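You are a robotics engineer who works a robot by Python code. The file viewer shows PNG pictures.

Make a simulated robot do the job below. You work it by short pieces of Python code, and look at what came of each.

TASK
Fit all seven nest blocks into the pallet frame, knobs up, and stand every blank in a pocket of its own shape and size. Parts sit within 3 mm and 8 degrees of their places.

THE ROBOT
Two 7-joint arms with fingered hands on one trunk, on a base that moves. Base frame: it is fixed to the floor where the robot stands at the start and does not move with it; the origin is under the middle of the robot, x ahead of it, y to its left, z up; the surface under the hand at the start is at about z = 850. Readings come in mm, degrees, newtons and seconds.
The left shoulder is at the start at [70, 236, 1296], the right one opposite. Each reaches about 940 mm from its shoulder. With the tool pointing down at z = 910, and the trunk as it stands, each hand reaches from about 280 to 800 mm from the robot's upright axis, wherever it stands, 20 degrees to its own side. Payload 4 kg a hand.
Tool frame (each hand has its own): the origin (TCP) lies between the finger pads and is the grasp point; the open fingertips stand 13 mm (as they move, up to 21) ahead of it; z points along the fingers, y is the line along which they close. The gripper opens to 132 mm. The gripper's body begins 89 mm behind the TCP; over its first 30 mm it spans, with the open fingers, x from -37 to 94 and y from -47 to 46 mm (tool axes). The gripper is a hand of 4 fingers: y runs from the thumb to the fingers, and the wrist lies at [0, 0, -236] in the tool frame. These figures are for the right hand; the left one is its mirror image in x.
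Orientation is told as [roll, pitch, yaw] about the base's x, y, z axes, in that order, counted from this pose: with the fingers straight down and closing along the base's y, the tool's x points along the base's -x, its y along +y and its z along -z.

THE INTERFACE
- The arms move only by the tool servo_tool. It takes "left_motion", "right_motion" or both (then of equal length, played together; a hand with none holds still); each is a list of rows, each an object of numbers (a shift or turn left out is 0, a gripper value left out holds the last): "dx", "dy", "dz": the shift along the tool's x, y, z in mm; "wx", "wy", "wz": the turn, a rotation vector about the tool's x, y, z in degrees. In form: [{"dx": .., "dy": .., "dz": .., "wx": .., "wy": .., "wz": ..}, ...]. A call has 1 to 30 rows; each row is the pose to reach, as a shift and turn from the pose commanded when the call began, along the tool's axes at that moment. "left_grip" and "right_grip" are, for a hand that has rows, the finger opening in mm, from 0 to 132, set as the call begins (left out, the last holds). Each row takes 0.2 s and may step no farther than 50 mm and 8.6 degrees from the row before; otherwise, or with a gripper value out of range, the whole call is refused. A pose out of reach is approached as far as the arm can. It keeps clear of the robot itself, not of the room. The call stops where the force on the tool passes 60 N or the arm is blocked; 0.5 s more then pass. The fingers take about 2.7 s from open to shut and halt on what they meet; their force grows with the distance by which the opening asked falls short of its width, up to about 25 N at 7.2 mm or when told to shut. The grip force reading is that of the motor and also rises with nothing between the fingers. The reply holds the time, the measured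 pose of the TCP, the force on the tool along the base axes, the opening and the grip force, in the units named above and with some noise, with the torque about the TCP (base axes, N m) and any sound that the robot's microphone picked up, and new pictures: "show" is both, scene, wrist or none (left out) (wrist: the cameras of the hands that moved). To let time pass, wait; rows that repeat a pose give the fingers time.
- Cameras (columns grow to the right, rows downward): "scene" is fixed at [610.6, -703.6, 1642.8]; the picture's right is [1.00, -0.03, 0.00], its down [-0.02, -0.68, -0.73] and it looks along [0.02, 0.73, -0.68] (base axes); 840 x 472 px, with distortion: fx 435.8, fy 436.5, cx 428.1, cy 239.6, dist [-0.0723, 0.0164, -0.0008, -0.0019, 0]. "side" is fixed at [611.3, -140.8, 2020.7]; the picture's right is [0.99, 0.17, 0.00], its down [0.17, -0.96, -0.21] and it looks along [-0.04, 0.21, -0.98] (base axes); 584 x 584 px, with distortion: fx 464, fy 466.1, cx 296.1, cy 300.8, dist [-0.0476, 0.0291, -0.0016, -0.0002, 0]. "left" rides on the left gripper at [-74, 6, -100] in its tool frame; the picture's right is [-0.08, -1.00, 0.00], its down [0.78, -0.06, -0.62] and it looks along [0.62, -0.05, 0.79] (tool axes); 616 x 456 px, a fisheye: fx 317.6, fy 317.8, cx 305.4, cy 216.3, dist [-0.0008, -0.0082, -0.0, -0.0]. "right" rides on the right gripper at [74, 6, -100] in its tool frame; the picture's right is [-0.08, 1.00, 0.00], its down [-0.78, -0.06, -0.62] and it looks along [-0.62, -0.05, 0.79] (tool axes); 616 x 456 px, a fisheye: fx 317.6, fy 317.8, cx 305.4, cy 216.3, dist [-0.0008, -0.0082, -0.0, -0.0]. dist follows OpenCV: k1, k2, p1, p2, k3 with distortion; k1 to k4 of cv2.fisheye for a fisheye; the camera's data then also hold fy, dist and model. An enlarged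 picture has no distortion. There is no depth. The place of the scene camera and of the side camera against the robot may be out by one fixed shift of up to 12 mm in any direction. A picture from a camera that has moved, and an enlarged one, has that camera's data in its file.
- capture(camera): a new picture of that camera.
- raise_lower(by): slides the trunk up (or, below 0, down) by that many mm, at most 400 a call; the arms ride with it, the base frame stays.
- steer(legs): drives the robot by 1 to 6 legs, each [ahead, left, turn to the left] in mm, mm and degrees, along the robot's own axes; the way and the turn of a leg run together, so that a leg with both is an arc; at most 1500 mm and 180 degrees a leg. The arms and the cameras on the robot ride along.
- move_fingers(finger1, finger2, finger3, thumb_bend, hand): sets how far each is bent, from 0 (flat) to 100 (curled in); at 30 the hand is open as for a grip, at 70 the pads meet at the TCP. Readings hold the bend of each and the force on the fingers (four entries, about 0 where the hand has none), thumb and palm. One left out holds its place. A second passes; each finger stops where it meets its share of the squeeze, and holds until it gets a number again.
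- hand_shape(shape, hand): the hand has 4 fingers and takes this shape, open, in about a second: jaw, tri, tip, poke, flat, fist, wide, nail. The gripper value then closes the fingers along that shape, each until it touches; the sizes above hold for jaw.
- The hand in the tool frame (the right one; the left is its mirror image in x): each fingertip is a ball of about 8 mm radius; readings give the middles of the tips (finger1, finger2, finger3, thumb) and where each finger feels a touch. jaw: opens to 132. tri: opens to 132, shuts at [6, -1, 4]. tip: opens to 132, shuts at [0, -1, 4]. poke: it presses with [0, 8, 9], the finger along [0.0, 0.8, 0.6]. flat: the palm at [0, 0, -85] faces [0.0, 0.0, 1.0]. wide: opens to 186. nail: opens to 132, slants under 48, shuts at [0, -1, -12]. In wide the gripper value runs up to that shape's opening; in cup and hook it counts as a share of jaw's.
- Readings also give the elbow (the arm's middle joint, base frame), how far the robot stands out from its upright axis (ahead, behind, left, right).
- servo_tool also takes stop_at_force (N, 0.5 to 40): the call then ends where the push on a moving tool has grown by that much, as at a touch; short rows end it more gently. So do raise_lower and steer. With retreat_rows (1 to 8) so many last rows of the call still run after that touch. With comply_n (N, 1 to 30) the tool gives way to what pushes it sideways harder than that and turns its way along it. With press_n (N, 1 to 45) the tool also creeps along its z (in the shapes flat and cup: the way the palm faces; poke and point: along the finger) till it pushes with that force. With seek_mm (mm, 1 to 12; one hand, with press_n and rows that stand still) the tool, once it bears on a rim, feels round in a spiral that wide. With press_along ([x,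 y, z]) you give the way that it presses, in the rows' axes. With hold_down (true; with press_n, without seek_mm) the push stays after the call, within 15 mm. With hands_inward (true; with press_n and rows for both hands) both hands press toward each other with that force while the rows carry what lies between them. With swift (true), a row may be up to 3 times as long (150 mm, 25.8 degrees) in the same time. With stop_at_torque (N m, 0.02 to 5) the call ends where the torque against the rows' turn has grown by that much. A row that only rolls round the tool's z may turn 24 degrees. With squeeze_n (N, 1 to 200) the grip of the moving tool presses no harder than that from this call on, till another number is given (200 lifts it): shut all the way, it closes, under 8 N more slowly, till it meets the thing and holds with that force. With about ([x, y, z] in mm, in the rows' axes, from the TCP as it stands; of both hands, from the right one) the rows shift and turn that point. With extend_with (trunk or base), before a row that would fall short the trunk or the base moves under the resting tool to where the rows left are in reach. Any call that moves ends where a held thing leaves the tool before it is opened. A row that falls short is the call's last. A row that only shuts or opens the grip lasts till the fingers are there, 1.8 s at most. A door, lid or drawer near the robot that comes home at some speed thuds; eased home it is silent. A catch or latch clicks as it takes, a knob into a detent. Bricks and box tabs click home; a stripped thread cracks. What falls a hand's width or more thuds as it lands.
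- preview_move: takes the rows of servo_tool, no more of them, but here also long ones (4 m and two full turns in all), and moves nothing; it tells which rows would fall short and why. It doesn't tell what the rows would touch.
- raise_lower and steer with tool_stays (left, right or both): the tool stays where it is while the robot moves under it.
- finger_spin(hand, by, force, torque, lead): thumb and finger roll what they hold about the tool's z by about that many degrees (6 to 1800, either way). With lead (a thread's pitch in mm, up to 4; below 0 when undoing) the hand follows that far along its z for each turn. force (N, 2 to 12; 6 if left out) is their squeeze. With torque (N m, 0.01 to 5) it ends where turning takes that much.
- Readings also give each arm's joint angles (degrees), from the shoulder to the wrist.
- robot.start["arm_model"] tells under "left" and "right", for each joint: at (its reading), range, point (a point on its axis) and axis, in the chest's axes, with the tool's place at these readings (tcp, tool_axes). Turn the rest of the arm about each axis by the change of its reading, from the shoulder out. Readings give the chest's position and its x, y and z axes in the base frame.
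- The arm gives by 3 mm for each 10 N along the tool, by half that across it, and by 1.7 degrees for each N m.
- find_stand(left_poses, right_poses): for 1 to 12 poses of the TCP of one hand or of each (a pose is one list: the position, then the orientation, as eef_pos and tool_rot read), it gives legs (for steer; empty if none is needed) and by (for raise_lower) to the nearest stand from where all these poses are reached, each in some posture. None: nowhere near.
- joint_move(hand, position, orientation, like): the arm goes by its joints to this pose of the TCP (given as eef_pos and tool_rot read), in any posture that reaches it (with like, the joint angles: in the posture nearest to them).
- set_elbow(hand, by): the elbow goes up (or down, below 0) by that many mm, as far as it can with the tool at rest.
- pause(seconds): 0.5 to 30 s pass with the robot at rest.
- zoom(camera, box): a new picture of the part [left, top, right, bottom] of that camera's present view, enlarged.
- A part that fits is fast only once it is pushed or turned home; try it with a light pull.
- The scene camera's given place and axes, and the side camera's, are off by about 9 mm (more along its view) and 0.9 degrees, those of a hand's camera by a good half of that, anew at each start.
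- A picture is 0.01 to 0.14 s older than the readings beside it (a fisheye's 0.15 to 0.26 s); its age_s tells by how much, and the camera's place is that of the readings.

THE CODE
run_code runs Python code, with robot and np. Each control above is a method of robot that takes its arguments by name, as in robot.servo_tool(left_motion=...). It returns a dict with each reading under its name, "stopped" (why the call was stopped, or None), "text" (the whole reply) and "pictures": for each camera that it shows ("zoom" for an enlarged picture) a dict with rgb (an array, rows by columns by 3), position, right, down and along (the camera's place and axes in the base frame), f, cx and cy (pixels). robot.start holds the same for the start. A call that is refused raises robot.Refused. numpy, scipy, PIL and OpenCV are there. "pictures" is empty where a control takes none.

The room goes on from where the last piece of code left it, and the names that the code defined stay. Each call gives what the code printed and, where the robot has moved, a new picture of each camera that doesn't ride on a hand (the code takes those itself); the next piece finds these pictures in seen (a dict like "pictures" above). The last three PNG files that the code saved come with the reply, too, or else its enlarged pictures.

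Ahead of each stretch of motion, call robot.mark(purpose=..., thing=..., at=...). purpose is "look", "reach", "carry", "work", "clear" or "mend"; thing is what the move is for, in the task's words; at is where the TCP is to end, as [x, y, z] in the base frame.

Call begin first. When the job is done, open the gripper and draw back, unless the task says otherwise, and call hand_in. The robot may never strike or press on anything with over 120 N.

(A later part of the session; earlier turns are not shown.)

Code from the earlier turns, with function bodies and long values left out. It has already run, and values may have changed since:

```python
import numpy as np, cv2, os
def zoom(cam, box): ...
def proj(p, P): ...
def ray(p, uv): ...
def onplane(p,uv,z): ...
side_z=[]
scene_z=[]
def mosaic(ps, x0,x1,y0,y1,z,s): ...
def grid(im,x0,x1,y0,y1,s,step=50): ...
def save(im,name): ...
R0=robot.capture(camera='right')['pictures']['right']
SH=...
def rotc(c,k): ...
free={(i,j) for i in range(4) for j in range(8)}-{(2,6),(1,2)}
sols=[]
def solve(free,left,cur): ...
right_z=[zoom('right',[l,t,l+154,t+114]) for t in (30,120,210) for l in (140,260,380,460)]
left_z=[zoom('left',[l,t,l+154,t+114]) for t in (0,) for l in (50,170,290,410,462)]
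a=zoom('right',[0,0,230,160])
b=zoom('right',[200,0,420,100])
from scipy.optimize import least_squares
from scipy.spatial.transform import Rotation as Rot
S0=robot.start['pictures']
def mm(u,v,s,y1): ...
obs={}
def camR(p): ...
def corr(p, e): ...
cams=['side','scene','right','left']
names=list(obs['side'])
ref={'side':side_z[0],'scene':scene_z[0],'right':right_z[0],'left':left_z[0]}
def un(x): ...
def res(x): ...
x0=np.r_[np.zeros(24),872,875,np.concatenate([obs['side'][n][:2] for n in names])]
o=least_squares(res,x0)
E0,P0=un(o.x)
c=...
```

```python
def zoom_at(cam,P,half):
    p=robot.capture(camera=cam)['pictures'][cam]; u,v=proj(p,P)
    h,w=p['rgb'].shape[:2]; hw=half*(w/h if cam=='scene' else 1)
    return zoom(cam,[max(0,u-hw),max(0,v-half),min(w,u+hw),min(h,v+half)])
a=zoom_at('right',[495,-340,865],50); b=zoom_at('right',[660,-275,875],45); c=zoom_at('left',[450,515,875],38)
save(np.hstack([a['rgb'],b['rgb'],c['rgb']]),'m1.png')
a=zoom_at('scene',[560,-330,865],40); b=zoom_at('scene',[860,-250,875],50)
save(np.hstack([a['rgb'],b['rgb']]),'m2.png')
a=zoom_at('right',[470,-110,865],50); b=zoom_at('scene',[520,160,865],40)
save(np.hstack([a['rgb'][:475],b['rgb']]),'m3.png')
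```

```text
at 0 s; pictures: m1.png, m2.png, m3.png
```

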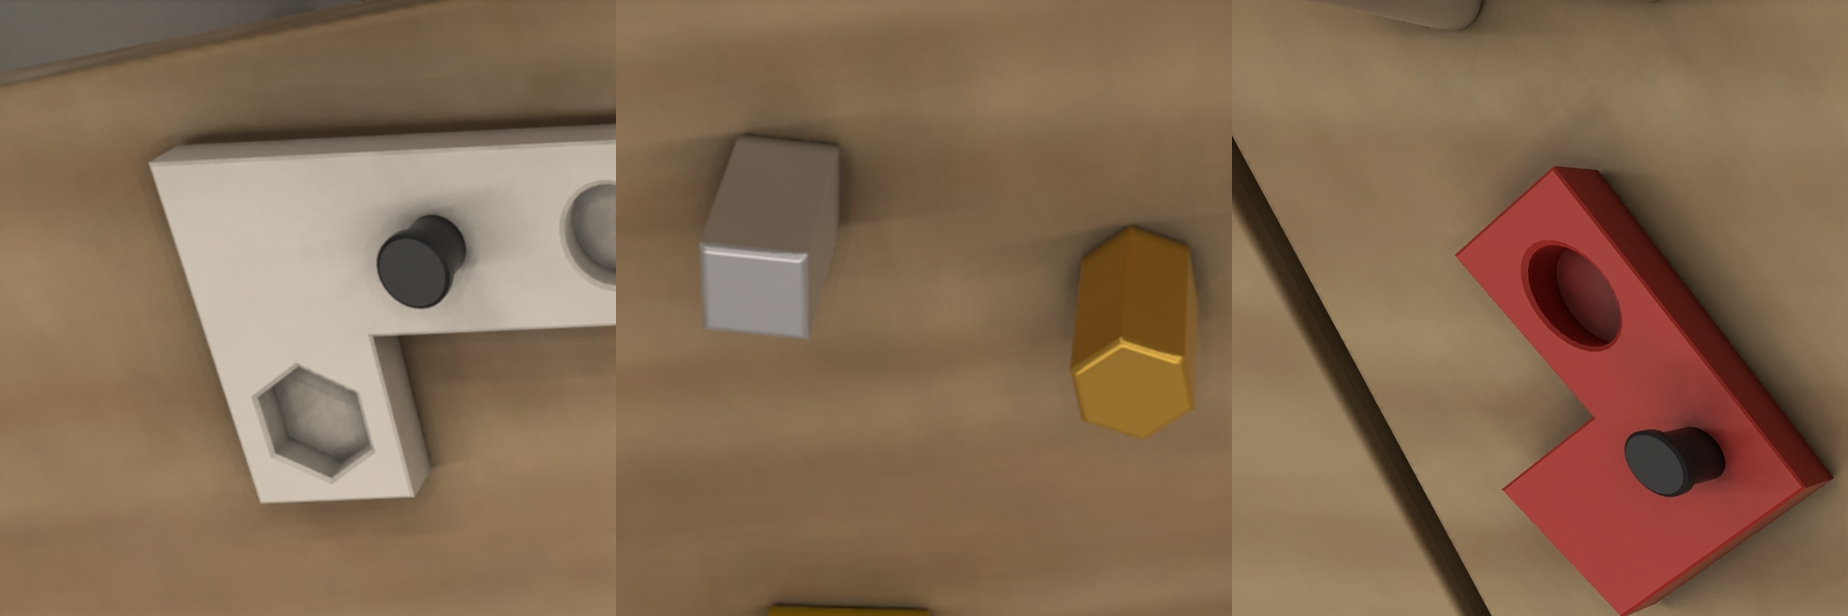

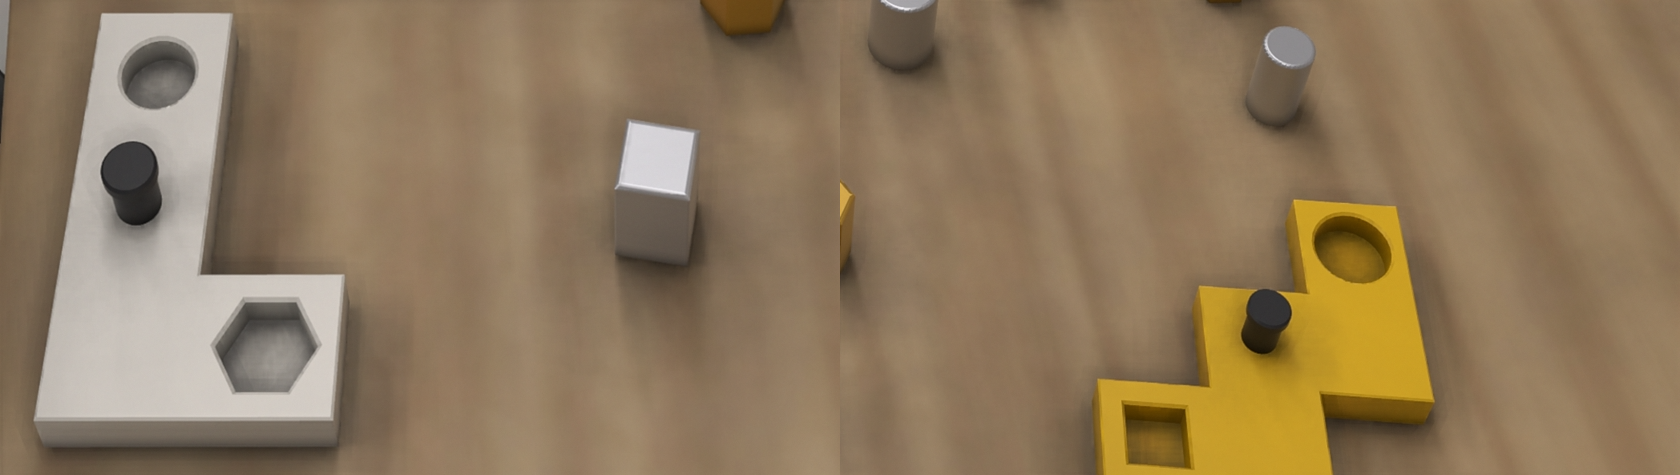

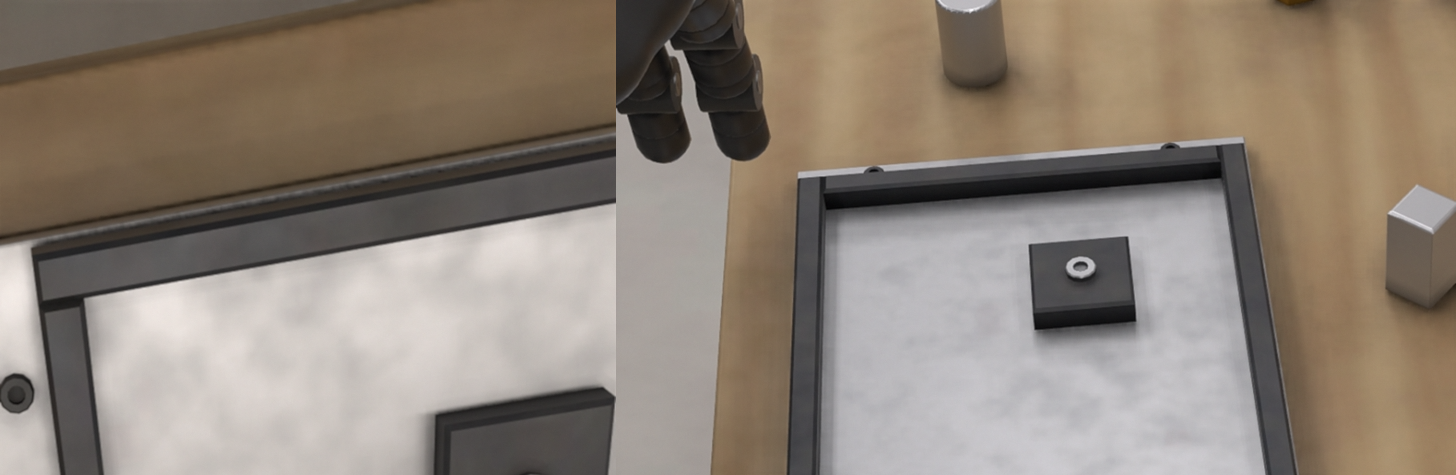

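```python
src=r'''
import numpy as np, cv2, time
from scipy.optimize import least_squares
from scipy.spatial.transform import Rotation as Rot
from scipy.ndimage import map_coordinates, gaussian_filter1d
def Rz(a):
    c,s=np.cos(np.radians(a)),np.sin(np.radians(a)); return np.array([[c,-s,0],[s,c,0],[0,0,1.]])
def poseRT(q):
    return Rot.from_rotvec(np.radians([q[3],q[4],0])).as_matrix()@Rz(q[5]), np.array(q[:3],float)
DN=['c','g','hb','fa','fb','hp','hw','pw','hpost','pa','pb','rs','rl','sq','hex','hbl','Prs','Prl','Psq','Phex','rk','hk','one']
DI={n:i for i,n in enumerate(DN)}
def V(**kw):
    A=np.zeros((3,len(DN)))
    for k,v in kw.items(): A[:,DI[k]]+=v
    return A
def dv(): return np.array([D[n] for n in DN])
def outline(cells):
    S=set(cells); E={}
    for i,j in cells:
        if (i,j-1) not in S: E[(i-.5,j-.5)]=(i+.5,j-.5)
        if (i+1,j) not in S: E[(i+.5,j-.5)]=(i+.5,j+.5)
        if (i,j+1) not in S: E[(i+.5,j+.5)]=(i-.5,j+.5)
        if (i-1,j) not in S: E[(i-.5,j+.5)]=(i-.5,j-.5)
    p=next(iter(E)); L=[p]
    while E[L[-1]]!=p: L.append(E[L[-1]])
    L=np.array(L); k=[i for i in range(len(L)) if abs(np.cross(np.r_[L[i]-L[i-1],0],np.r_[L[(i+1)%len(L)]-L[i],0])[2])>0]
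    return L[k]
def samples(o,C,step=3.):
    # C: camera in the object's frame; gives list of (A, tangent, outward, tag)
    out=[]; d=dv(); k=o['kind']
    def seg(A,B,n,tag,m=2.5):
        a,b=A@d,B@d; L=np.linalg.norm(b-a); t=(b-a)/L
        if L<=2*m: return
        for s in np.linspace(m/L,1-m/L,max(2,int(L/step))): out.append((A*(1-s)+B*s,t,n,tag))
    if k=='block':
        L=outline(SH[o['name']]['cells']); N=len(L); nn=[]
        for i in range(N):
            t=L[(i+1)%N]-L[i]; t=t/np.linalg.norm(t); nn.append(np.array([t[1],-t[0],0]))
        Pb=[V(c=np.r_[L[i],0],g=-(nn[i]+nn[i-1])) for i in range(N)]; up=V(hb=[0,0,1])
        for i in range(N):
            A,B=Pb[i],Pb[(i+1)%N]; v=C-(A+B)/2@d; f=v@nn[i]/np.linalg.norm(v)
            if f<0: seg(A+up,B+up,nn[i],'top')
            elif f>0.12: seg(A+up,B+up,nn[i],'topn'); seg(A,B,nn[i],'bot')
        for c,pk in SH[o['name']]['pk'].items():
            cen=V(c=[c[0],c[1],0],hb=[0,0,1])
            if pk in('rs','rl'):
                for a in np.radians(np.arange(0,360,12)):
                    n=np.array([np.cos(a),np.sin(a),0]); out.append((cen+V(**{'P'+pk:n}),np.array([-n[1],n[0],0]),-n,'pk'))
            else:
                m=4 if pk=='sq' else 6; a0=SH[o['name']].get('a0',30) if m==6 else 0
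                for j in range(m):
                    a=np.radians(a0+j*360/m); n=np.array([np.cos(a),np.sin(a),0]); t=np.array([-n[1],n[0],0])*np.tan(np.pi/m)
                    seg(cen+V(**{'P'+pk:n-t}),cen+V(**{'P'+pk:n+t}),-n,'pk')
        for a in np.radians(np.arange(0,360,15)):
            n=np.array([np.cos(a),np.sin(a),0]); A=V(rk=n,hk=[0,0,1])
            if (C-A@d)@n<0: out.append((A,np.array([-n[1],n[0],0]),n,'knob'))
    elif k=='frame':
        for n in ([1,0,0],[0,1,0],[-1,0,0],[0,-1,0]):
            n=np.array(n,float); t=np.array([-n[1],n[0],0])
            box=lambda a,b,s: V(**{a:[(n+s*t)[0],0,0],b:[0,(n+s*t)[1],0]})
            A,B=box('fa','fb',-1),box('fa','fb',1); v=C-(A+B)/2@d; f=-v@n/np.linalg.norm(v)
            if f>0.0: z=V(hp=[0,0,1]); seg(A+z,B+z,-n,'fr',6)
            elif f<-0.08: z=V(hw=[0,0,1],one=n*0.6); seg(A+z,B+z,-n,'fr',6)
            A,B=box('pa','pb',-1),box('pa','pb',1); v=C-(A+B)/2@d
            if abs(n[1])>0: z=V(hp=[0,0,1]); seg(A+z,B+z,n,'plate',4)
            for pc in ((0.5,2.5),(-0.5,-1.5)):
                cen=V(c=[pc[0],pc[1],0]); A,B=cen+V(pw=n-t),cen+V(pw=n+t); v=C-(A+B)/2@d; f=v@n/np.linalg.norm(v)
                if f>0: z=V(hp=[0,0,1]); seg(A+z,B+z,n,'fr',4)
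                elif f<-0.08: z=V(hpost=[0,0,1]); seg(A+z,B+z,n,'fr',4)
    else:
        up=V(hbl=[0,0,1])
        if k in('rs','rl'):
            for a in np.radians(np.arange(0,360,10)):
                n=np.array([np.cos(a),np.sin(a),0]); A=V(**{k:n}); v=C-(A+up)@d; f=v@n/np.linalg.norm(v); t=np.array([-n[1],n[0],0])
                if f<0: out.append((A+up+V(one=-0.3*n),t,n,'btop'))
                elif f>0.1: out.append((A+up+V(one=-0.3*n),t,n,'btopn')); out.append((A,t,n,'bbot'))
            rho=np.hypot(C[0],C[1])
            if rho>D[k]*3:
                for s in (1,-1):
                    a=np.arctan2(C[1],C[0])+s*np.arccos(D[k]/rho); n=np.array([np.cos(a),np.sin(a),0]); A=V(**{k:n}); seg(A,A+up,n,'bsil',4)
        else:
            m=4 if k=='sq' else 6; F=[]
            for j in range(m):
                a=np.radians(j*360/m); n=np.array([np.cos(a),np.sin(a),0]); t=np.array([-n[1],n[0],0])*np.tan(np.pi/m)
                A,B=V(**{k:n-t}),V(**{k:n+t}); v=C-((A+B)/2+up)@d; f=v@n/np.linalg.norm(v); F.append((f,A,n)); e=V(one=-0.3*n)
                if f<0: seg(A+up+e,B+up+e,n,'btop',2)
                elif f>0.1: seg(A+up+e,B+up+e,n,'btopn',2); seg(A,B,n,'bbot',2)
            for j in range(m):
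                if F[j][0]*F[j-1][0]<0 and max(F[j][0],F[j-1][0])>0.06:
                    n=F[j][2]+F[j-1][2]; n/=np.linalg.norm(n); A=F[j][1]+V(one=-0.2*n); seg(A,A+up,n,'bsil',4)
    return out
def solids(o):
    # convex prisms: (list of (nx,ny,offset)), z0, z1 in the object's frame
    k=o['kind']; out=[]
    def box(x0,x1,y0,y1,z0,z1): out.append((np.array([[1,0,x1],[-1,0,-x0],[0,1,y1],[0,-1,-y0]],float),z0,z1))
    def poly(r,m,z0,z1): a=np.arange(m)*2*np.pi/m; out.append((np.stack([np.cos(a),np.sin(a),np.full(m,r)],1),z0,z1))
    c=D['c']
    if k=='block':
        h=c/2-D['g']
        for i,j in SH[o['name']]['cells']: box(i*c-h,i*c+h,j*c-h,j*c+h,0,D['hb'])
        poly(D['rk'],10,D['hb'],D['hk'])
    elif k=='frame':
        a,b=D['fa'],D['fb']; w=12
        box(a,a+w,-b-w,b+w,0,D['hw']); box(-a-w,-a,-b-w,b+w,0,D['hw']); box(-a,a,b,b+w,0,D['hw']); box(-a,a,-b-w,-b,0,D['hw'])
        for pc in ((0.5,2.5),(-0.5,-1.5)): box(pc[0]*c-D['pw'],pc[0]*c+D['pw'],pc[1]*c-D['pw'],pc[1]*c+D['pw'],0,D['hpost'])
    else: poly(D[k],{'sq':4,'hex':6}.get(k,12),0,D['hbl'])
    return out
def hidden(P,C,objs,own):
    hid=np.zeros(len(P),bool)
    for o in objs:
        R,T=poseRT(o['q']); p=(P-T)@R; c=(C-T)@R; dd=c-p; mg=-1.2 if o is own else 2.0
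        for H,z0,z1 in solids(o):
            Nn=np.vstack([np.c_[H[:,:2],np.zeros(len(H))],[0,0,1],[0,0,-1]]); off=np.r_[H[:,2],z1,-z0]+mg
            num=off-p@Nn.T; den=dd@Nn.T; den=np.where(np.abs(den)<1e-9,1e-9,den); t=num/den
            t1=np.where(den>0,t,1).min(1); t0=np.where(den<0,t,0).max(1); hid|=t1>np.maximum(t0,0)
    return hid
WT={'top':1,'topn':0.5,'bot':0.3,'pk':0.4,'knob':0.5,'fr':1,'plate':0.5,'btop':1,'btopn':0.3,'bbot':0.25,'bsil':1}
def vcam(v):
    p=v['pics'][0]; q=corr(p,ECAM[v['cam']]); 
    R=camR(q); C=q['position']; e=v.get('e')
    if e is not None:
        Rb=Rot.from_rotvec(np.radians(e[3:])).as_matrix(); R=Rb@R; C=C+e[:3]
    return R,C
def vproj(v,p,P):
    R,C=vcam(v); return proj(p,p['position']+((P-C)@R)@np.linalg.inv(np.stack([p['right'],p['down'],p['along']],1)))
def measure(v,o,rng,objs,step=3.,thr=2.0):
    R,C=vcam(v); Ro,To=poseRT(o['q']); S=samples(o,(C-To)@Ro,step)
    if not S: return None
    A=np.array([s[0] for s in S]); P=(A@dv())@Ro.T+To; T=np.array([s[1] for s in S])@Ro.T; tag=np.array([s[3] for s in S])
    Pc=(P-C)@R; ok=(Pc[:,2]>20)&~hidden(P,C,objs,o)
    if 'mask' in v: ok&=~v['mask'](P,C)
    if not ok.any(): return None
    A,P,T,tag,Pc=A[ok],P[ok],T[ok],tag[ok],Pc[ok]; Nout=(np.array([s[2] for s in S])@Ro.T)[ok]
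    dist=np.linalg.norm(P-C,axis=1); vd=(P-C)/dist[:,None]; Nn=np.cross(T,vd); ln=np.linalg.norm(Nn,axis=1); Nn/=ln[:,None]
    Nn*=np.sign((Nn*Nout).sum(1)+1e-9)[:,None]
    best=np.zeros(len(P)); bi=np.full(len(P),-1)
    for i,p in enumerate(v['pics']):
        uv=vproj(v,p,P); h,w=p['rgb'].shape[:2]; sc=np.linalg.norm(vproj(v,p,P+Nn)-uv,axis=1)
        mg=np.minimum(np.minimum(uv[:,0],w-1-uv[:,0]),np.minimum(uv[:,1],h-1-uv[:,1]))
        s=np.where(mg>sc*(rng+1.5)+3,sc+mg*1e-3,0); bi[s>best]=i; best=np.maximum(best,s)
    off=np.full(len(P),np.nan); stren=np.zeros(len(P)); cin=np.zeros((len(P),3)); cout=cin.copy()
    for i in set(bi)-{-1}:
        p=v['pics'][i]; m=np.where(bi==i)[0]
        if 'lab' not in p: p['lab']=cv2.cvtColor(np.ascontiguousarray(p['rgb']).astype(np.float32)/255,cv2.COLOR_RGB2Lab)
        ds=0.1; ss=np.arange(-rng-1.2,rng+1.21,ds); tt=np.linspace(-1.,1.,5)
        Q=P[m,None,None]+Nn[m,None,None]*ss[None,:,None,None]+T[m,None,None]*tt[None,None,:,None]
        uv=vproj(v,p,Q.reshape(-1,3)).astype(np.float32).reshape(len(m),-1,2)
        I=cv2.remap(p['lab'],uv[...,0],uv[...,1],cv2.INTER_LINEAR,borderMode=cv2.BORDER_REPLICATE).reshape(len(m),len(ss),5,3).mean(2)
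        sg=max(0.2,0.9/np.median(best[m]))
        G=gaussian_filter1d(I,sg/ds,axis=1,order=1,mode='nearest')/ds*sg*2.5
        g=np.sqrt(G[...,0]**2+2.0*(G[...,1]**2+G[...,2]**2))
        g=np.where((tag[m]=='fr')[:,None],np.maximum(G[...,0],0),g); g=np.where((tag[m]=='knob')[:,None],np.maximum(G[...,0],0),g)
        pk=(g[:,1:-1]>=g[:,:-2])&(g[:,1:-1]>g[:,2:])&(np.abs(ss[1:-1])<=rng)
        sc=np.where(pk,g[:,1:-1]*np.exp(-0.5*(ss[1:-1]/rng)**2),0); j=sc.argmax(1)+1; r=np.arange(len(m))
        a,b,c=g[r,j-1],g[r,j],g[r,j+1]; sub=0.5*(a-c)/np.minimum(a-2*b+c,-1e-9)
        off[m]=np.where(sc.max(1)>thr,ss[j]+np.clip(sub,-1,1)*ds,np.nan); stren[m]=b
        cin[m]=I[r,np.clip(j-11,0,len(ss)-1)]; cout[m]=I[r,np.clip(j+11,0,len(ss)-1)]
    ok=np.isfinite(off)&(ln>0.25)
    ok&=~((tag=='fr')&((stren<10)|(cout[:,0]<35)))
    if o['kind']=='block':
        isb=np.isin(tag,['top','topn'])
        if o['name'] in('red','green','blue','orange','yellow'): ok&=~(isb&(np.hypot(cin[:,1],cin[:,2])<15))
        else: ok&=~(isb&(cin[:,0]<25))
    if not ok.any(): return None
    M=P+Nn*np.nan_to_num(off)[:,None]; n=np.cross(T,M-C); n/=np.linalg.norm(n,axis=1)[:,None]; n*=np.sign((n*Nn).sum(1))[:,None]
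    w=np.array([WT[t] for t in tag])*np.clip(stren/8,0.3,1)/(0.12+0.35/np.maximum(best,1e-3))
    return dict(v=v,o=o,A=A[ok],n=(n@R)[ok],w=w[ok],tag=tag[ok],M=M[ok],off=off[ok],ntot=len(P))
def mres(m):
    R,C=vcam(m['v']); Ro,To=poseRT(m['o']['q']); P=(m['A']@dv())@Ro.T+To
    return (((P-C)@R)*m['n']).sum(1)
def gn(ms,pars,iters=4,extra=None,cap=60):
    # pars: list of (getter-array or list of arrays, index, prior mean, prior sigma, test(m))
    def get(p): return p[0][0][p[1]]
    def add(p,dx):
        for a in p[0]: a[p[1]]+=dx
    for it in range(iters):
        n=len(pars); H=np.zeros((n,n)); b=np.zeros(n); r0=[mres(m) for m in ms]; Js=[{} for m in ms]
        e0=extra() if extra else None; Je=[]
        for i,p in enumerate(pars):
            add(p,1e-3)
            for k,m in enumerate(ms):
                if p[4](m): Js[k][i]=(mres(m)-r0[k])/1e-3
            if extra: Je.append((extra()-e0)/1e-3)
            add(p,-1e-3)
            if p[3]: H[i,i]+=1/p[3]**2; b[i]-=(get(p)-p[2])/p[3]**2
            H[i,i]+=1e-6
        for m,r,J in zip(ms,r0,Js):
            if not J: continue
            ix=list(J); Jm=np.stack([J[i] for i in ix],1); w=m['w']**2/(1+(r*m['w']/1.0)**2)*min(1,cap/len(r))*0.25
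            H[np.ix_(ix,ix)]+=Jm.T@(Jm*w[:,None]); b[ix]-=Jm.T@(w*r)
        if extra: Je=np.array(Je).T; H+=Je.T@Je; b-=Je.T@e0
        dx=np.linalg.solve(H,b)
        for p,x in zip(pars,dx): add(p,x)
    return np.sqrt(np.diag(np.linalg.inv(H)))
def overlay(v,p,objs,ms=None,sc=1):
    im=cv2.resize(np.ascontiguousarray(p['rgb']),None,fx=sc,fy=sc,interpolation=cv2.INTER_CUBIC); R,C=vcam(v)
    for o in objs:
        Ro,To=poseRT(o['q']); S=samples(o,(C-To)@Ro,2.)
        if not S: continue
        P=(np.array([s[0] for s in S])@dv())@Ro.T+To; P=P[((P-C)@R)[:,2]>10]
        if not len(P): continue
        P=P[~hidden(P,C,objs,o)]
        if not len(P): continue
        for u in (vproj(v,p,P)+0.5)*sc-0.5:
            if abs(u).max()<5000: cv2.circle(im,(int(u[0]*16),int(u[1]*16)),14,(255,0,255),-1,cv2.LINE_AA,4)
    return im
'''
open('lib1.py','w').write(src); exec(src)
import time
D=dict(c=46.,g=0.4,hb=20.,fa=92.5,fb=184.5,hp=4.,hw=20.,pw=22.5,hpost=18.,pa=105.,pb=210.,rs=11.,rl=15.,sq=11.5,hex=13.,hbl=48.,Prs=13.3,Prl=17.3,Psq=13.5,Phex=15.,rk=9.,hk=50.,one=1.)
ECAM={c:E0[c].copy() for c in cams}
ZT=845.
def mkblock(n,pts):
    a=np.array([np.array(v)*46 for v in pts.values()]); b=np.array([P0[k][:2] for k in pts])
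    a0,b0=a-a.mean(0),b-b.mean(0); th=np.degrees(np.arctan2((a0[:,0]*b0[:,1]-a0[:,1]*b0[:,0]).sum(),(a0*b0).sum())); t=b.mean(0)-Rz(th)[:2,:2]@a.mean(0)
    return dict(name=n,kind='block',q=np.array([t[0],t[1],ZT,0,0,th]))
O={}
O['white']=mkblock('white',dict(w0=(-.5,1.5),w1=(.5,1.5),w2=(-.5,-1.5),w3=(1.5,-1.5)))
O['yellow']=mkblock('yellow',dict(y0=(.5,1.5),y1=(1.5,1.5),y2=(1.5,-.5),y3=(.5,-1.5),y4=(-1.5,-1.5)))
O['orange']=mkblock('orange',dict(o0=(-1.5,1.5),o1=(1.5,1.5),o2=(1.5,-.5),o3=(-1.5,-.5)))
O['blue']=mkblock('blue',dict(b0=(-1.5,.5),b1=(1.5,.5),b2=(1.5,-1.5),b3=(-.5,-1.5)))
O['green']=mkblock('green',dict(g0=(-1.5,.5),g1=(1.5,.5),g2=(1.5,-.5),g3=(-1.5,-.5)))
O['red']=mkblock('red',dict(r0=(-.5,1.5),r1=(1.5,.5),r2=(1.5,-.5)))
vs={'side':dict(cam='side',pics=side_z),'scene':dict(cam='scene',pics=scene_z),'right':dict(cam='right',pics=right_z),'left':dict(cam='left',pics=left_z)}
def side2w(x,y,z):
    R,C=vcam(vs['side']); d=R@(camR(side_z[0]).T@(np.array([x,y,865.])-side_z[0]['position'])); return C+d*(z-C[2])/d[2]
for k,pp in dict(k0=mm(975,810,1.8,560),k1=mm(1056,808,1.8,560),k2=mm(1062,191,1.8,80),k3=mm(897,195,1.8,80)).items(): P0[k]=side2w(pp[0],pp[1],865)
O['gray']=mkblock('gray',dict(k0=(-.5,1.5),k1=(.5,1.5),k2=(.5,-1.5),k3=(-1.5,-1.5)))
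th=np.degrees(np.arctan2(*(P0['pA']-P0['pB'])[1::-1])-np.arctan2(4,1)); t=P0['pA'][:2]-Rz(th)[:2,:2]@np.array([23,115.])
O['frame']=dict(name='frame',kind='frame',q=np.array([t[0],t[1],ZT,0,0,th]))
for n,k,pp,a in [('rl1','rl',mm(338,252,1.8,700),0),('rs1','rs',mm(351,110,1.8,560),0),('rl2','rl',mm(234,414,1.8,560),0),('hex1','hex',mm(534,303,1.8,560),-10),('sq1','sq',mm(943,150,1.8,700),25),('sq2','sq',mm(628,718,1.8,560),50),
   ('rl3','rl',mm(796,856,1.8,560),0),('rs2','rs',mm(797,288,1.8,80),0),('rl4','rl',mm(674,357,1.8,80),0),('hex2','hex',mm(981,298,1.8,80),32),('rs3','rs',mm(996,436,1.8,80),0),('hex3','hex',mm(583,567,1.8,80),32),('sq3','sq',mm(519,720,1.8,80),-10)]:
    w=side2w(pp[0],pp[1],893); O[n]=dict(name=n,kind=k,q=np.array([w[0],w[1],ZT,0,0,a]))
for n,o in O.items(): print(n,o['q'])
def moverlay(v,x0,x1,y0,y1,s):
    v2=[dict(p,rgb=overlay(v,p,list(O.values()))) for p in v['pics']]
    return mosaic(v2,x0,x1,y0,y1,865,s)
save(moverlay(vs['scene'],350,1000,-420,660,1.3),'m1.png')
save(moverlay(vs['side'],350,1000,-420,660,1.3),'m2.png')
```

```text
white [ 471.39 -311.02  845.      0.      0.     -1.79]
yellow [ 858.67 -290.39  845.      0.      0.     -6.57]
orange [812.   197.76 845.     0.     0.    -0.76]
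blue [778.71 410.71 845.     0.     0.    12.56]
green [672.64 497.17 845.     0.     0.     9.35]
red [429.28 495.57 845.     0.     0.    31.21]
gray [918.16  42.19 845.     0.     0.     1.2 ]
frame [532.49  29.15 845.     0.     0.     4.65]
rl1 [543.13 541.99 845.     0.     0.     0.  ]
rs1 [550.14 482.47 845.     0.     0.     0.  ]
rl2 [486.87 317.94 845.     0.     0.     0.  ]
hex1 [649.01 378.14 845.     0.     0.   -10.  ]
sq1 [870.5  597.77 845.     0.     0.    25.  ]
sq2 [699.7  153.68 845.     0.     0.    50.  ]
rl3 [790.49  79.08 845.     0.     0.     0.  ]
rs2 [790.9  -80.93 845.     0.     0.     0.  ]
rl4 [ 724.39 -118.2   845.      0.      0.      0.  ]
hex2 [890.41 -86.37 845.     0.     0.    32.  ]
rs3 [ 898.45 -160.96  845.      0.      0.      0.  ]
hex3 [ 675.15 -231.59  845.      0.      0.     32.  ]
sq3 [ 640.54 -314.16  845.      0.      0.    -10.  ]
at 0 s; pictures: m1.png, m2.png
```

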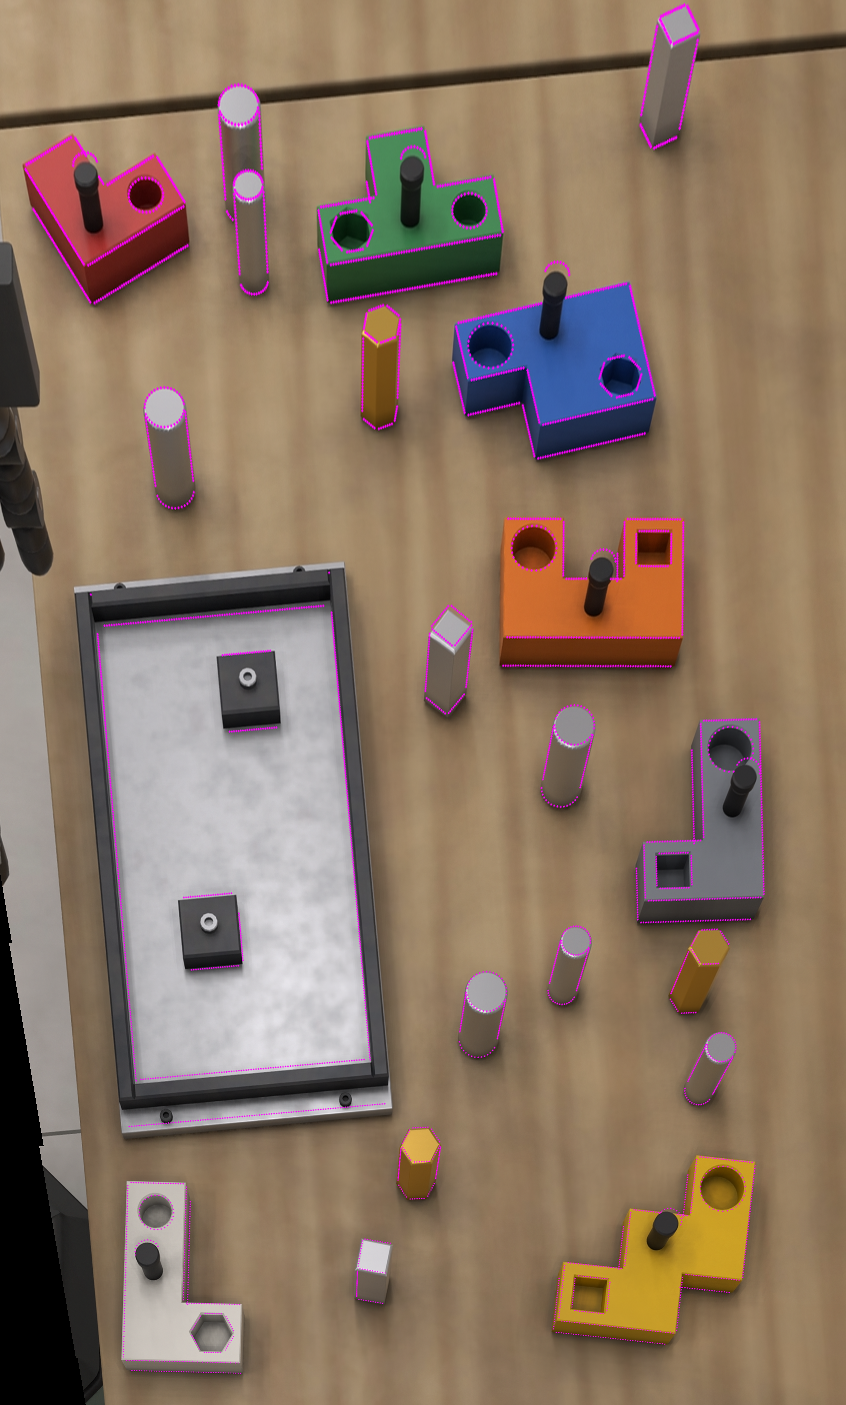

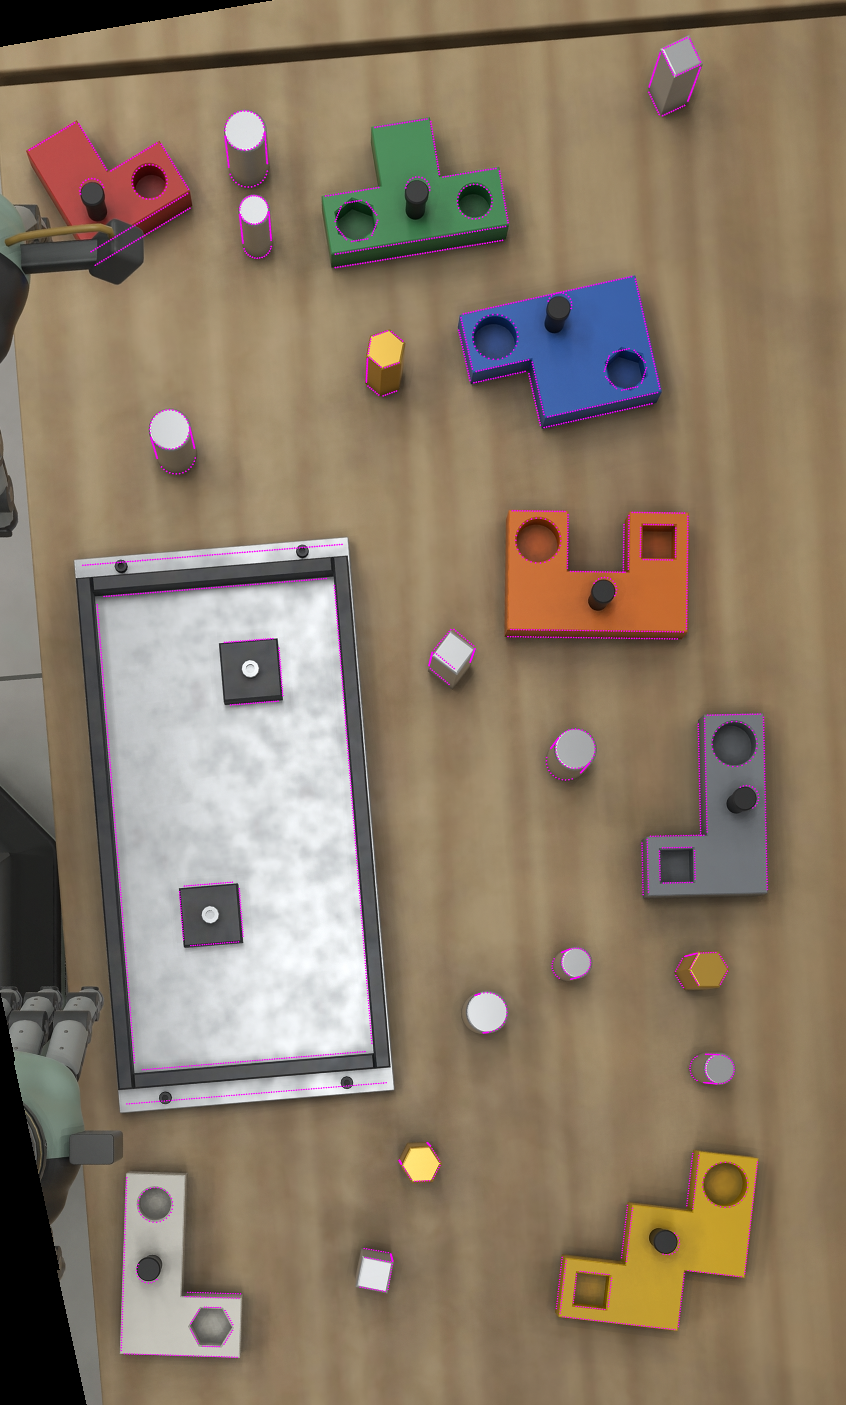

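```python
SH['green']['a0']=0; SH['blue']['a0']=0; SH['white']['a0']=30
D.update(hk=45.,fa=93.5,fb=186.,pb=216.,hb=19.,hp=5.)
def campars(cs):
    out=[]
    for c in cs:
        s=(6,0.6) if c in('side','scene') else (3,0.35)
        for i in range(6): out.append(([ECAM[c]],i,0,s[i//3],lambda m,c=c:m['v']['cam']==c))
    return out
def objpars(os_,idx=(0,1,5)):
    return [([o['q']],i,0,None,lambda m,o=o:m['o'] is o) for o in os_ for i in idx if not(i==5 and o['kind'] in('rs','rl'))]
def dimpars(ns): return [([D],n,D[n],3.,lambda m,n=n:np.abs(m['A'][:,:,DI[n]]).max()>0) for n in ns]
OL=list(O.values())
t0=time.time()
for rng in (3,2,1.2):
    ms=[m for v in vs.values() for o in OL for m in [measure(v,o,rng,OL)] if m and len(m['w'])>=6]
    pars=campars(cams)+objpars(OL)+dimpars([n for n in DN if n not in('one','pa')])+[([o['q'] for o in OL],2,0,None,lambda m:True)]
    sd=gn(ms,pars,4)
    print(rng,time.time()-t0,len(ms),np.median(np.abs(np.concatenate([mres(m) for m in ms]))))
print({k:round(v,2) for k,v in D.items()})
for c in cams: print(c,ECAM[c])
for n,o in O.items(): print(n,o['q'],[ (m['v']['cam'],len(m['w']),round(float(np.median(np.abs(mres(m)))),2)) for m in ms if m['o'] is o])
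```

```text
3 5.213903188705444 73 0.1263339850845
2 8.67103362083435 73 0.1092757042433199
1.2 12.062933683395386 71 0.10510619485151551
{'c': np.float64(46.16), 'g': np.float64(0.32), 'hb': np.float64(20.03), 'fa': np.float64(92.69), 'fb': np.float64(185.06), 'hp': np.float64(6.89), 'hw': np.float64(18.61), 'pw': np.float64(22.58), 'hpost': np.float64(17.46), 'pa': 105.0, 'pb': np.float64(214.54), 'rs': np.float64(11.9), 'rl': np.float64(15.85), 'sq': np.float64(12.08), 'hex': np.float64(13.56), 'hbl': np.float64(46.15), 'Prs': np.float64(12.38), 'Prl': np.float64(16.45), 'Psq': np.float64(12.47), 'Phex': np.float64(13.94), 'rk': np.float64(8.94), 'hk': np.float64(44.89), 'one': 1.0}
side [-0.13  4.41  5.34  0.24  0.12 -0.02]
scene [ 4.43 -6.82  4.7  -0.03 -0.01  0.37]
right [-1.78 -1.66 -1.04 -0.25 -0.04  0.07]
left [-0.37  0.14 -1.54  0.05  0.26  0.19]
white [ 470.16 -308.98  846.67    0.      0.     -1.96] [('side', 177, 0.04), ('scene', 264, 0.05), ('right', 295, 0.1), ('left', 252, 0.12)]
yellow [ 856.37 -288.69  846.67    0.      0.     -6.67] [('side', 254, 0.07), ('scene', 334, 0.11), ('right', 299, 0.16)]
orange [810.3  198.   846.67   0.     0.    -0.76] [('side', 283, 0.06), ('scene', 270, 0.08)]
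blue [777.06 410.51 846.67   0.     0.    12.83] [('side', 298, 0.08), ('scene', 290, 0.08), ('right', 288, 0.14)]
green [670.78 497.59 846.67   0.     0.     9.41] [('side', 238, 0.09), ('scene', 286, 0.11), ('right', 228, 0.16)]
red [427.55 496.12 846.67   0.     0.    31.03] [('side', 139, 0.09), ('scene', 217, 0.1), ('right', 125, 0.18), ('left', 163, 0.08)]
gray [915.82  42.79 846.67   0.     0.     1.33] [('side', 240, 0.1), ('scene', 293, 0.13), ('right', 214, 0.2)]
frame [531.4   28.85 846.67   0.     0.     4.78] [('side', 613, 0.06), ('scene', 490, 0.07), ('right', 461, 0.13), ('left', 410, 0.07)]
rl1 [542.57 542.54 846.67   0.     0.     0.  ] [('side', 77, 0.17), ('scene', 62, 0.12), ('right', 66, 0.26), ('left', 78, 0.26)]
rs1 [549.03 483.01 846.67   0.     0.     0.  ] [('side', 77, 0.25), ('scene', 79, 0.24), ('right', 77, 0.32), ('left', 75, 0.28)]
rl2 [486.26 318.44 846.67   0.     0.     0.  ] [('side', 75, 0.22), ('scene', 77, 0.19), ('right', 77, 0.19), ('left', 39, 0.47)]
hex1 [647.43 378.67 846.67   0.     0.   -12.42] [('side', 49, 0.34), ('scene', 75, 0.11), ('right', 75, 0.14)]
sq1 [869.25 599.15 846.67   0.     0.    25.89] [('side', 78, 0.1), ('scene', 78, 0.17), ('right', 78, 0.26)]
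sq2 [698.36 151.52 846.67   0.     0.    52.85] [('side', 59, 0.13), ('scene', 78, 0.07), ('left', 40, 0.15)]
rl3 [789.4   79.36 846.67   0.     0.     0.  ] [('side', 44, 0.28), ('scene', 80, 0.13), ('right', 21, 0.4)]
rs2 [790.04 -80.05 846.67   0.     0.     0.  ] [('side', 37, 0.23), ('scene', 78, 0.22), ('right', 76, 0.11)]
rl4 [ 723.4  -116.95  846.67    0.      0.      0.  ] [('side', 20, 0.21), ('scene', 75, 0.19), ('right', 77, 0.24), ('left', 52, 0.19)]
hex2 [888.6  -85.17 846.67   0.     0.    29.71] [('side', 35, 0.12), ('scene', 50, 0.08), ('right', 73, 0.16)]
rs3 [ 896.77 -159.3   846.67    0.      0.      0.  ] [('side', 44, 0.23), ('scene', 78, 0.23), ('right', 77, 0.18)]
hex3 [ 673.8  -230.55  846.67    0.      0.     33.62] [('side', 20, 0.22), ('scene', 75, 0.18), ('right', 74, 0.11), ('left', 48, 0.09)]
sq3 [ 639.01 -312.72  846.67    0.      0.    -11.36] [('side', 28, 0.8), ('scene', 47, 0.26), ('right', 77, 0.12), ('left', 33, 0.21)]
at 0 s; pictures: none, as the robot has not moved
```

```python
for n,o in O.items():
    if o['kind'] in('rs','rl','sq','hex'):
        rr=np.concatenate([mres(m)[np.isin(m['tag'],['bsil','btop'])] for m in ms if m['o'] is o]); print(n,round(D[o['kind']]-np.median(rr),2),end='; ')
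print()
def tri2(pa,ua,pb,ub):
    A=np.zeros((3,3)); b=np.zeros(3)
    for p,u in((pa,ua),(pb,ub)):
        d=ray(p,np.array(u,float)); M=np.eye(3)-np.outer(d,d); A+=M; b+=M@p['position']
    return np.linalg.solve(A,b)
print('column foot',tri2(S0['scene'],(235,374),S0['side'],(137,307)),tri2(S0['scene'],(215,443),S0['side'],(127,367)))
print('chest',tri2(S0['scene'],(144,180),S0['side'],(38,310)))
RD=np.diag([-1.,1,-1])
def Rtool(rpy): return Rot.from_euler('xyz',rpy,degrees=True).as_matrix()@RD
def row(p0,R0,p,R):
    d=R0.T@(np.asarray(p,float)-p0); w=np.degrees(Rot.from_matrix(R0.T@R).as_rotvec())
    return dict(dx=float(d[0]),dy=float(d[1]),dz=float(d[2]),wx=float(w[0]),wy=float(w[1]),wz=float(w[2]))
st=robot.start
pR=np.array(st['right_eef_pos']); RR=Rtool(st['right_tool_rot'])
t0=time.time()
for P,yaw in [([700,-236,900],0),([740,-236,900],0),([780,-236,900],0),([260,-100,900],0),([220,-100,900],0),([220,-240,900],0),([220,0,900],0),([500,-100,900],170),([500,-100,900],-100)]:
    r=robot.preview_move(right_motion=[row(pR,RR,P,Rtool([0,0,yaw]))]); print(P,yaw,r['text'])
print(time.time()-t0,r.keys())
```

```text
rl1 15.85; rs1 11.9; rl2 15.89; hex1 13.58; sq1 12.12; sq2 12.05; rl3 15.84; rs2 11.86; rl4 15.83; hex2 13.57; rs3 11.93; hex3 13.6; sq3 12.05; 
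column foot [-62.69 109.27 241.52] [ -64.24 -126.16  212.22]
chest [ 121.92  -62.72 1202.91]
[700, -236, 900] 0 right hand would fall short: row 1 (row 1: joint 1, 2 at its end (1 is at the shoulder); short by 199.0 mm and 0.0 degrees; another posture of the arm reaches the last pose; with extend_with the robot looks for a place from which the rows are in reach)
right fingertips at the last pose, as now bent (base frame): [[676.0, -163.0, 897.0], [699.0, -163.0, 897.0], [722.0, -163.0, 897.0], [699.0, -312.0, 898.0]]
[740, -236, 900] 0 right hand would fall short: row 1 (row 1: joint 1, 2 at its end (1 is at the shoulder); short by 237.0 mm and 0.0 degrees; another posture of the arm reaches the last pose; with extend_with the robot looks for a place from which the rows are in reach)
right fingertips at the last pose, as now bent (base frame): [[716.0, -163.0, 897.0], [739.0, -163.0, 897.0], [762.0, -163.0, 897.0], [739.0, -312.0, 898.0]]
[780, -236, 900] 0 right hand would fall short: row 1 (row 1: joint 1, 2, 5 at its end (1 is at the shoulder); short by 279.0 mm and 0.0 degrees; the last pose is in reach with the trunk moved by -150.0 mm; with extend_with the robot looks for a place from which the rows are in reach)
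right fingertips at the last pose, as now bent (base frame): [[756.0, -163.0, 897.0], [779.0, -163.0, 897.0], [802.0, -163.0, 897.0], [779.0, -312.0, 898.0]]
[260, -100, 900] 0 right hand would fall short: row 1 (row 1: joint 1, 2, 4 at its end (1 is at the shoulder); short by 124.0 mm and 0.0 degrees; another posture of the arm reaches the last pose; with extend_with the robot looks for a place from which the rows are in reach)
right fingertips at the last pose, as now bent (base frame): [[236.0, -27.0, 896.0], [259.0, -27.0, 896.0], [282.0, -27.0, 896.0], [259.0, -176.0, 897.0]]
[220, -100, 900] 0 right hand would fall short: row 1 (row 1: joint 1, 4 at its end (1 is at the shoulder); short by 172.0 mm and 0.0 degrees; the last pose is in reach with the trunk moved by 50.0 mm; with extend_with the robot looks for a place from which the rows are in reach)
right fingertips at the last pose, as now bent (base frame): [[196.0, -27.0, 896.0], [219.0, -27.0, 896.0], [242.0, -27.0, 896.0], [219.0, -176.0, 897.0]]
[220, -240, 900] 0 right hand would fall short: row 1 (row 1: joint 1, 4, 5 at its end (1 is at the shoulder); short by 194.0 mm and 0.0 degrees; the last pose is in reach with the trunk moved by 100.0 mm; with extend_with the robot looks for a place from which the rows are in reach)
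right fingertips at the last pose, as now bent (base frame): [[196.0, -167.0, 896.0], [219.0, -167.0, 896.0], [242.0, -167.0, 896.0], [219.0, -316.0, 897.0]]
[220, 0, 900] 0 right hand would fall short: row 1 (row 1: joint 1, 2 at its end (1 is at the shoulder); short by 249.0 mm and 0.0 degrees; another posture of the arm reaches the last pose; with extend_with the robot looks for a place from which the rows are in reach)
right fingertips at the last pose, as now bent (base frame): [[196.0, 73.0, 896.0], [219.0, 73.0, 896.0], [242.0, 73.0, 896.0], [219.0, -76.0, 897.0]]
[500, -100, 900] 170 right hand would fall short: row 1 (row 1: joint 1, 2 at its end (1 is at the shoulder); short by 147.0 mm and 86.0 degrees; another posture of the arm reaches the last pose; with extend_with the robot looks for a place from which the rows are in reach)
right fingertips at the last pose, as now bent (base frame): [[509.0, -178.0, 897.0], [486.0, -174.0, 897.0], [464.0, -170.0, 897.0], [512.0, -27.0, 898.0]]
[500, -100, 900] -100 right hand would fall short: row 1 (row 1: joint 1, 2 at its end (1 is at the shoulder); short by 146.0 mm and 50.0 degrees; another posture of the arm reaches the last pose; with extend_with the robot looks for a place from which the rows are in reach)
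right fingertips at the last pose, as now bent (base frame): [[576.0, -91.0, 897.0], [572.0, -114.0, 897.0], [568.0, -137.0, 897.0], [425.0, -88.0, 898.0]]
3.1171152591705322 dict_keys(['stopped', 'text', 'right hand would fall short', 'right fingertips at the last pose, as now bent (base frame)', 'pictures'])
at 0 s; pictures: scene, side
```

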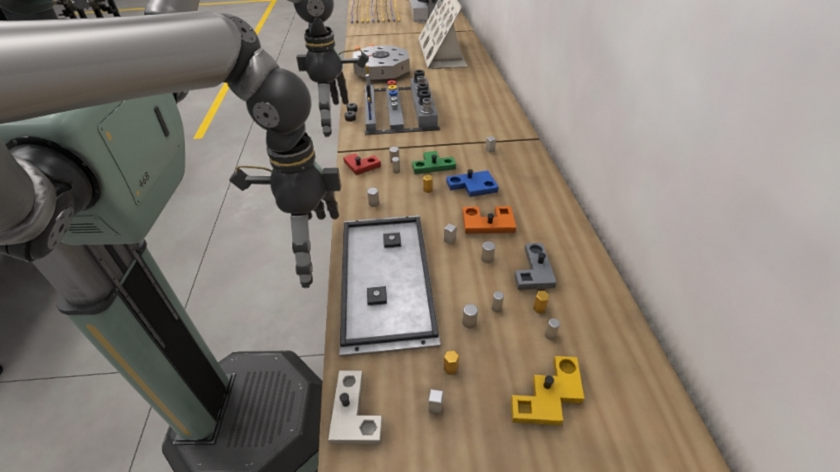

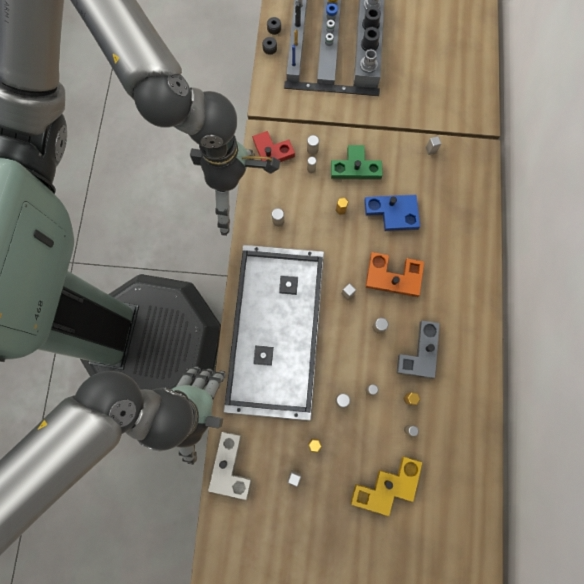

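```python
src2=r'''
AM=robot.start['arm_model']
for h in AM:
    AM[h]={k:np.array(v,float) for k,v in AM[h].items()}
def rod(a,t):
    K=np.array([[0,-a[2],a[1]],[a[2],0,-a[0]],[-a[1],a[0],0]]); return np.eye(3)+np.sin(t)*K+(1-np.cos(t))*K@K
def fk(h,q):
    m=AM[h]; R=np.eye(3); T=np.zeros(3); pts=[]; ax=[]
    for i in range(7):
        a=m['axis'][i]/np.linalg.norm(m['axis'][i]); p=m['point'][i]; pts.append(R@p+T); ax.append(R@a)
        Ri=rod(a,np.radians(q[i]-m['at'][i])); T=R@(p-Ri@p)+T; R=R@Ri
    return R@m['tcp']+T, R@m['tool_axes'].T, np.array(pts), np.array(ax)
def ik(h,p,R,q0,it=60,center=0.0):
    q=np.array(q0,float); lo,hi=AM[h]['range'].T; mid=(lo+hi)/2; half=(hi-lo)/2
    for k in range(it):
        P,Rr,pts,ax=fk(h,q); e=np.r_[p-P,200*Rot.from_matrix(R@Rr.T).as_rotvec()]
        J=np.vstack([np.cross(ax,P-pts).T,200*ax.T]); n=np.linalg.norm(e)
        if n<0.2 and (not center or k>it-10): break
        es=e*min(1,60/max(n,1e-9)); Ji=J.T@np.linalg.inv(J@J.T+25*np.eye(6)); dq=Ji@es
        if center and k<it-10:
            u=(q-mid)/half; g=-u**7/half*100; g[6]=0; ns=(np.eye(7)-np.linalg.pinv(J)@J)@g*center; dq+=ns*min(1,0.08/(np.linalg.norm(ns)+1e-9))
        q=np.clip(q+np.degrees(dq),lo,hi)
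    return q,n
def margin(h,q):
    lo,hi=AM[h]['range'].T; return np.minimum(q-lo,hi-q)
'''
exec(src2); open('lib2.py','w').write(src2)
rng_=np.random.default_rng(0)
for P in ([450,-150,-330],[620,-150,-330],[280,-150,-330]):
    found=[]
    for k in range(25):
        lo,hi=AM['right']['range'].T
        q,n=ik('right',np.array(P,float),Rtool([0,0,0]),rng_.uniform(lo,hi),120,0.3)
        if n<1 and not any(np.abs(q-f).max()<15 for f in found): found.append(q)
    print(P)
    for q in found: print('  ',q.round(0),margin('right',q)[:6].min().round(0),fk('right',q)[2][3].round(0))
```

```text
[450, -150, -330]
   [ 111.   32. -121.  117.  -65.    7.   83.] 19.0 [ 361. -395.   97.]
[620, -150, -330]
   [ 105.   17. -123.   74.  -66.   21.   57.] 18.0 [ 399. -313.   72.]
[280, -150, -330]
at 0 s; pictures: none, as the robot has not moved
```

```python
def best(h,P,R,seeds):
    b=(None,-99)
    for s in seeds:
        q,n=ik(h,np.array(P,float),R,s,50,0.5)
        if n<1:
            m=margin(h,q)[:6].min()
            if m>b[1]: b=(q,m)
    return b
t0=time.time()
for z in (-250,-320,-400):
    print('z',z,'   x:',list(range(200,800,50)))
    for y in range(200,-601,-100):
        s=''
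        for x in range(200,800,50):
            q,m=best('right',[x,y,z],Rtool([0,0,0]),[[111,32,-121,117,-65,7,83],[60,60,-90,100,-50,40,60]])
            s+='%4d'%m if q is not None else '   .'
        print('%5d'%y,s)
print(time.time()-t0)
```

```text
z -250    x: [200, 250, 300, 350, 400, 450, 500, 550, 600, 650, 700, 750]
  200    .   .   0   1   0   .   .   .   .   .   .   .
  100    8  12  15  16  16  16  13  10   2   .   .   .
    0    .   4  11  18  23  22  21  20  18  12   .   .
 -100    .   .   .   7  17  20  19  19  17  16   4   .
 -200    .   .   .   2  12  16  16  16  15  14   9   .
 -300    .   .   .   3   8  10  12  12  13  12   7   .
 -400    .   .   .   .   0   4   7   9  10  10   .   .
 -500    4   9  15   .   .   .   3   6   7   2   .   .
 -600   15  19  22   7   .   .   2   4   .   .   .   .
z -320    x: [200, 250, 300, 350, 400, 450, 500, 550, 600, 650, 700, 750]
  200    .   .   .   .   0   .   .   .   .   .   .   .
  100    4   9  12  14  15  15  13  10   2   .   .   .
    0    1   6  13  20  23  22  21  20  18  13   .   .
 -100    .   .   1   9  19  20  20  19  18  16   8   .
 -200    .   .   .   4  14  17  17  17  17  16  14   .
 -300    .   .   .   5  11  12  13  14  15  14  13   .
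 -400    .   .   .   .   4   8  10  12  12  12   0   .
 -500    6  11  17   .   .   4   7  10  11  11   .   .
 -600   21  27  29  17   .   3   6   8   7   .   .   .
z -400    x: [200, 250, 300, 350, 400, 450, 500, 550, 600, 650, 700, 750]
  200    .   .   .   .   .   .   .   .   .   .   .   .
  100    2   7  11  13  14  14  13   9   0   .   .   .
    0    8  13  19  22  21  21  20  19  17  10   .   .
 -100    .   1   8  15  20  20  20  19  18  17   3   .
 -200    .   .   2  10  17  18  18  18  18  17  17   .
 -300    .   .   3  12  14  15  16  17  17  16  16   .
 -400    .   4   8   9  11  13  14  15  16  15   .   .
 -500   12  17  17   9   9  11  13  14  15  13   .   .
 -600   29  28  20  11   9  11  13  14   8   .   .   .
22.44948720932007
at 0 s; pictures: none, as the robot has not moved
```

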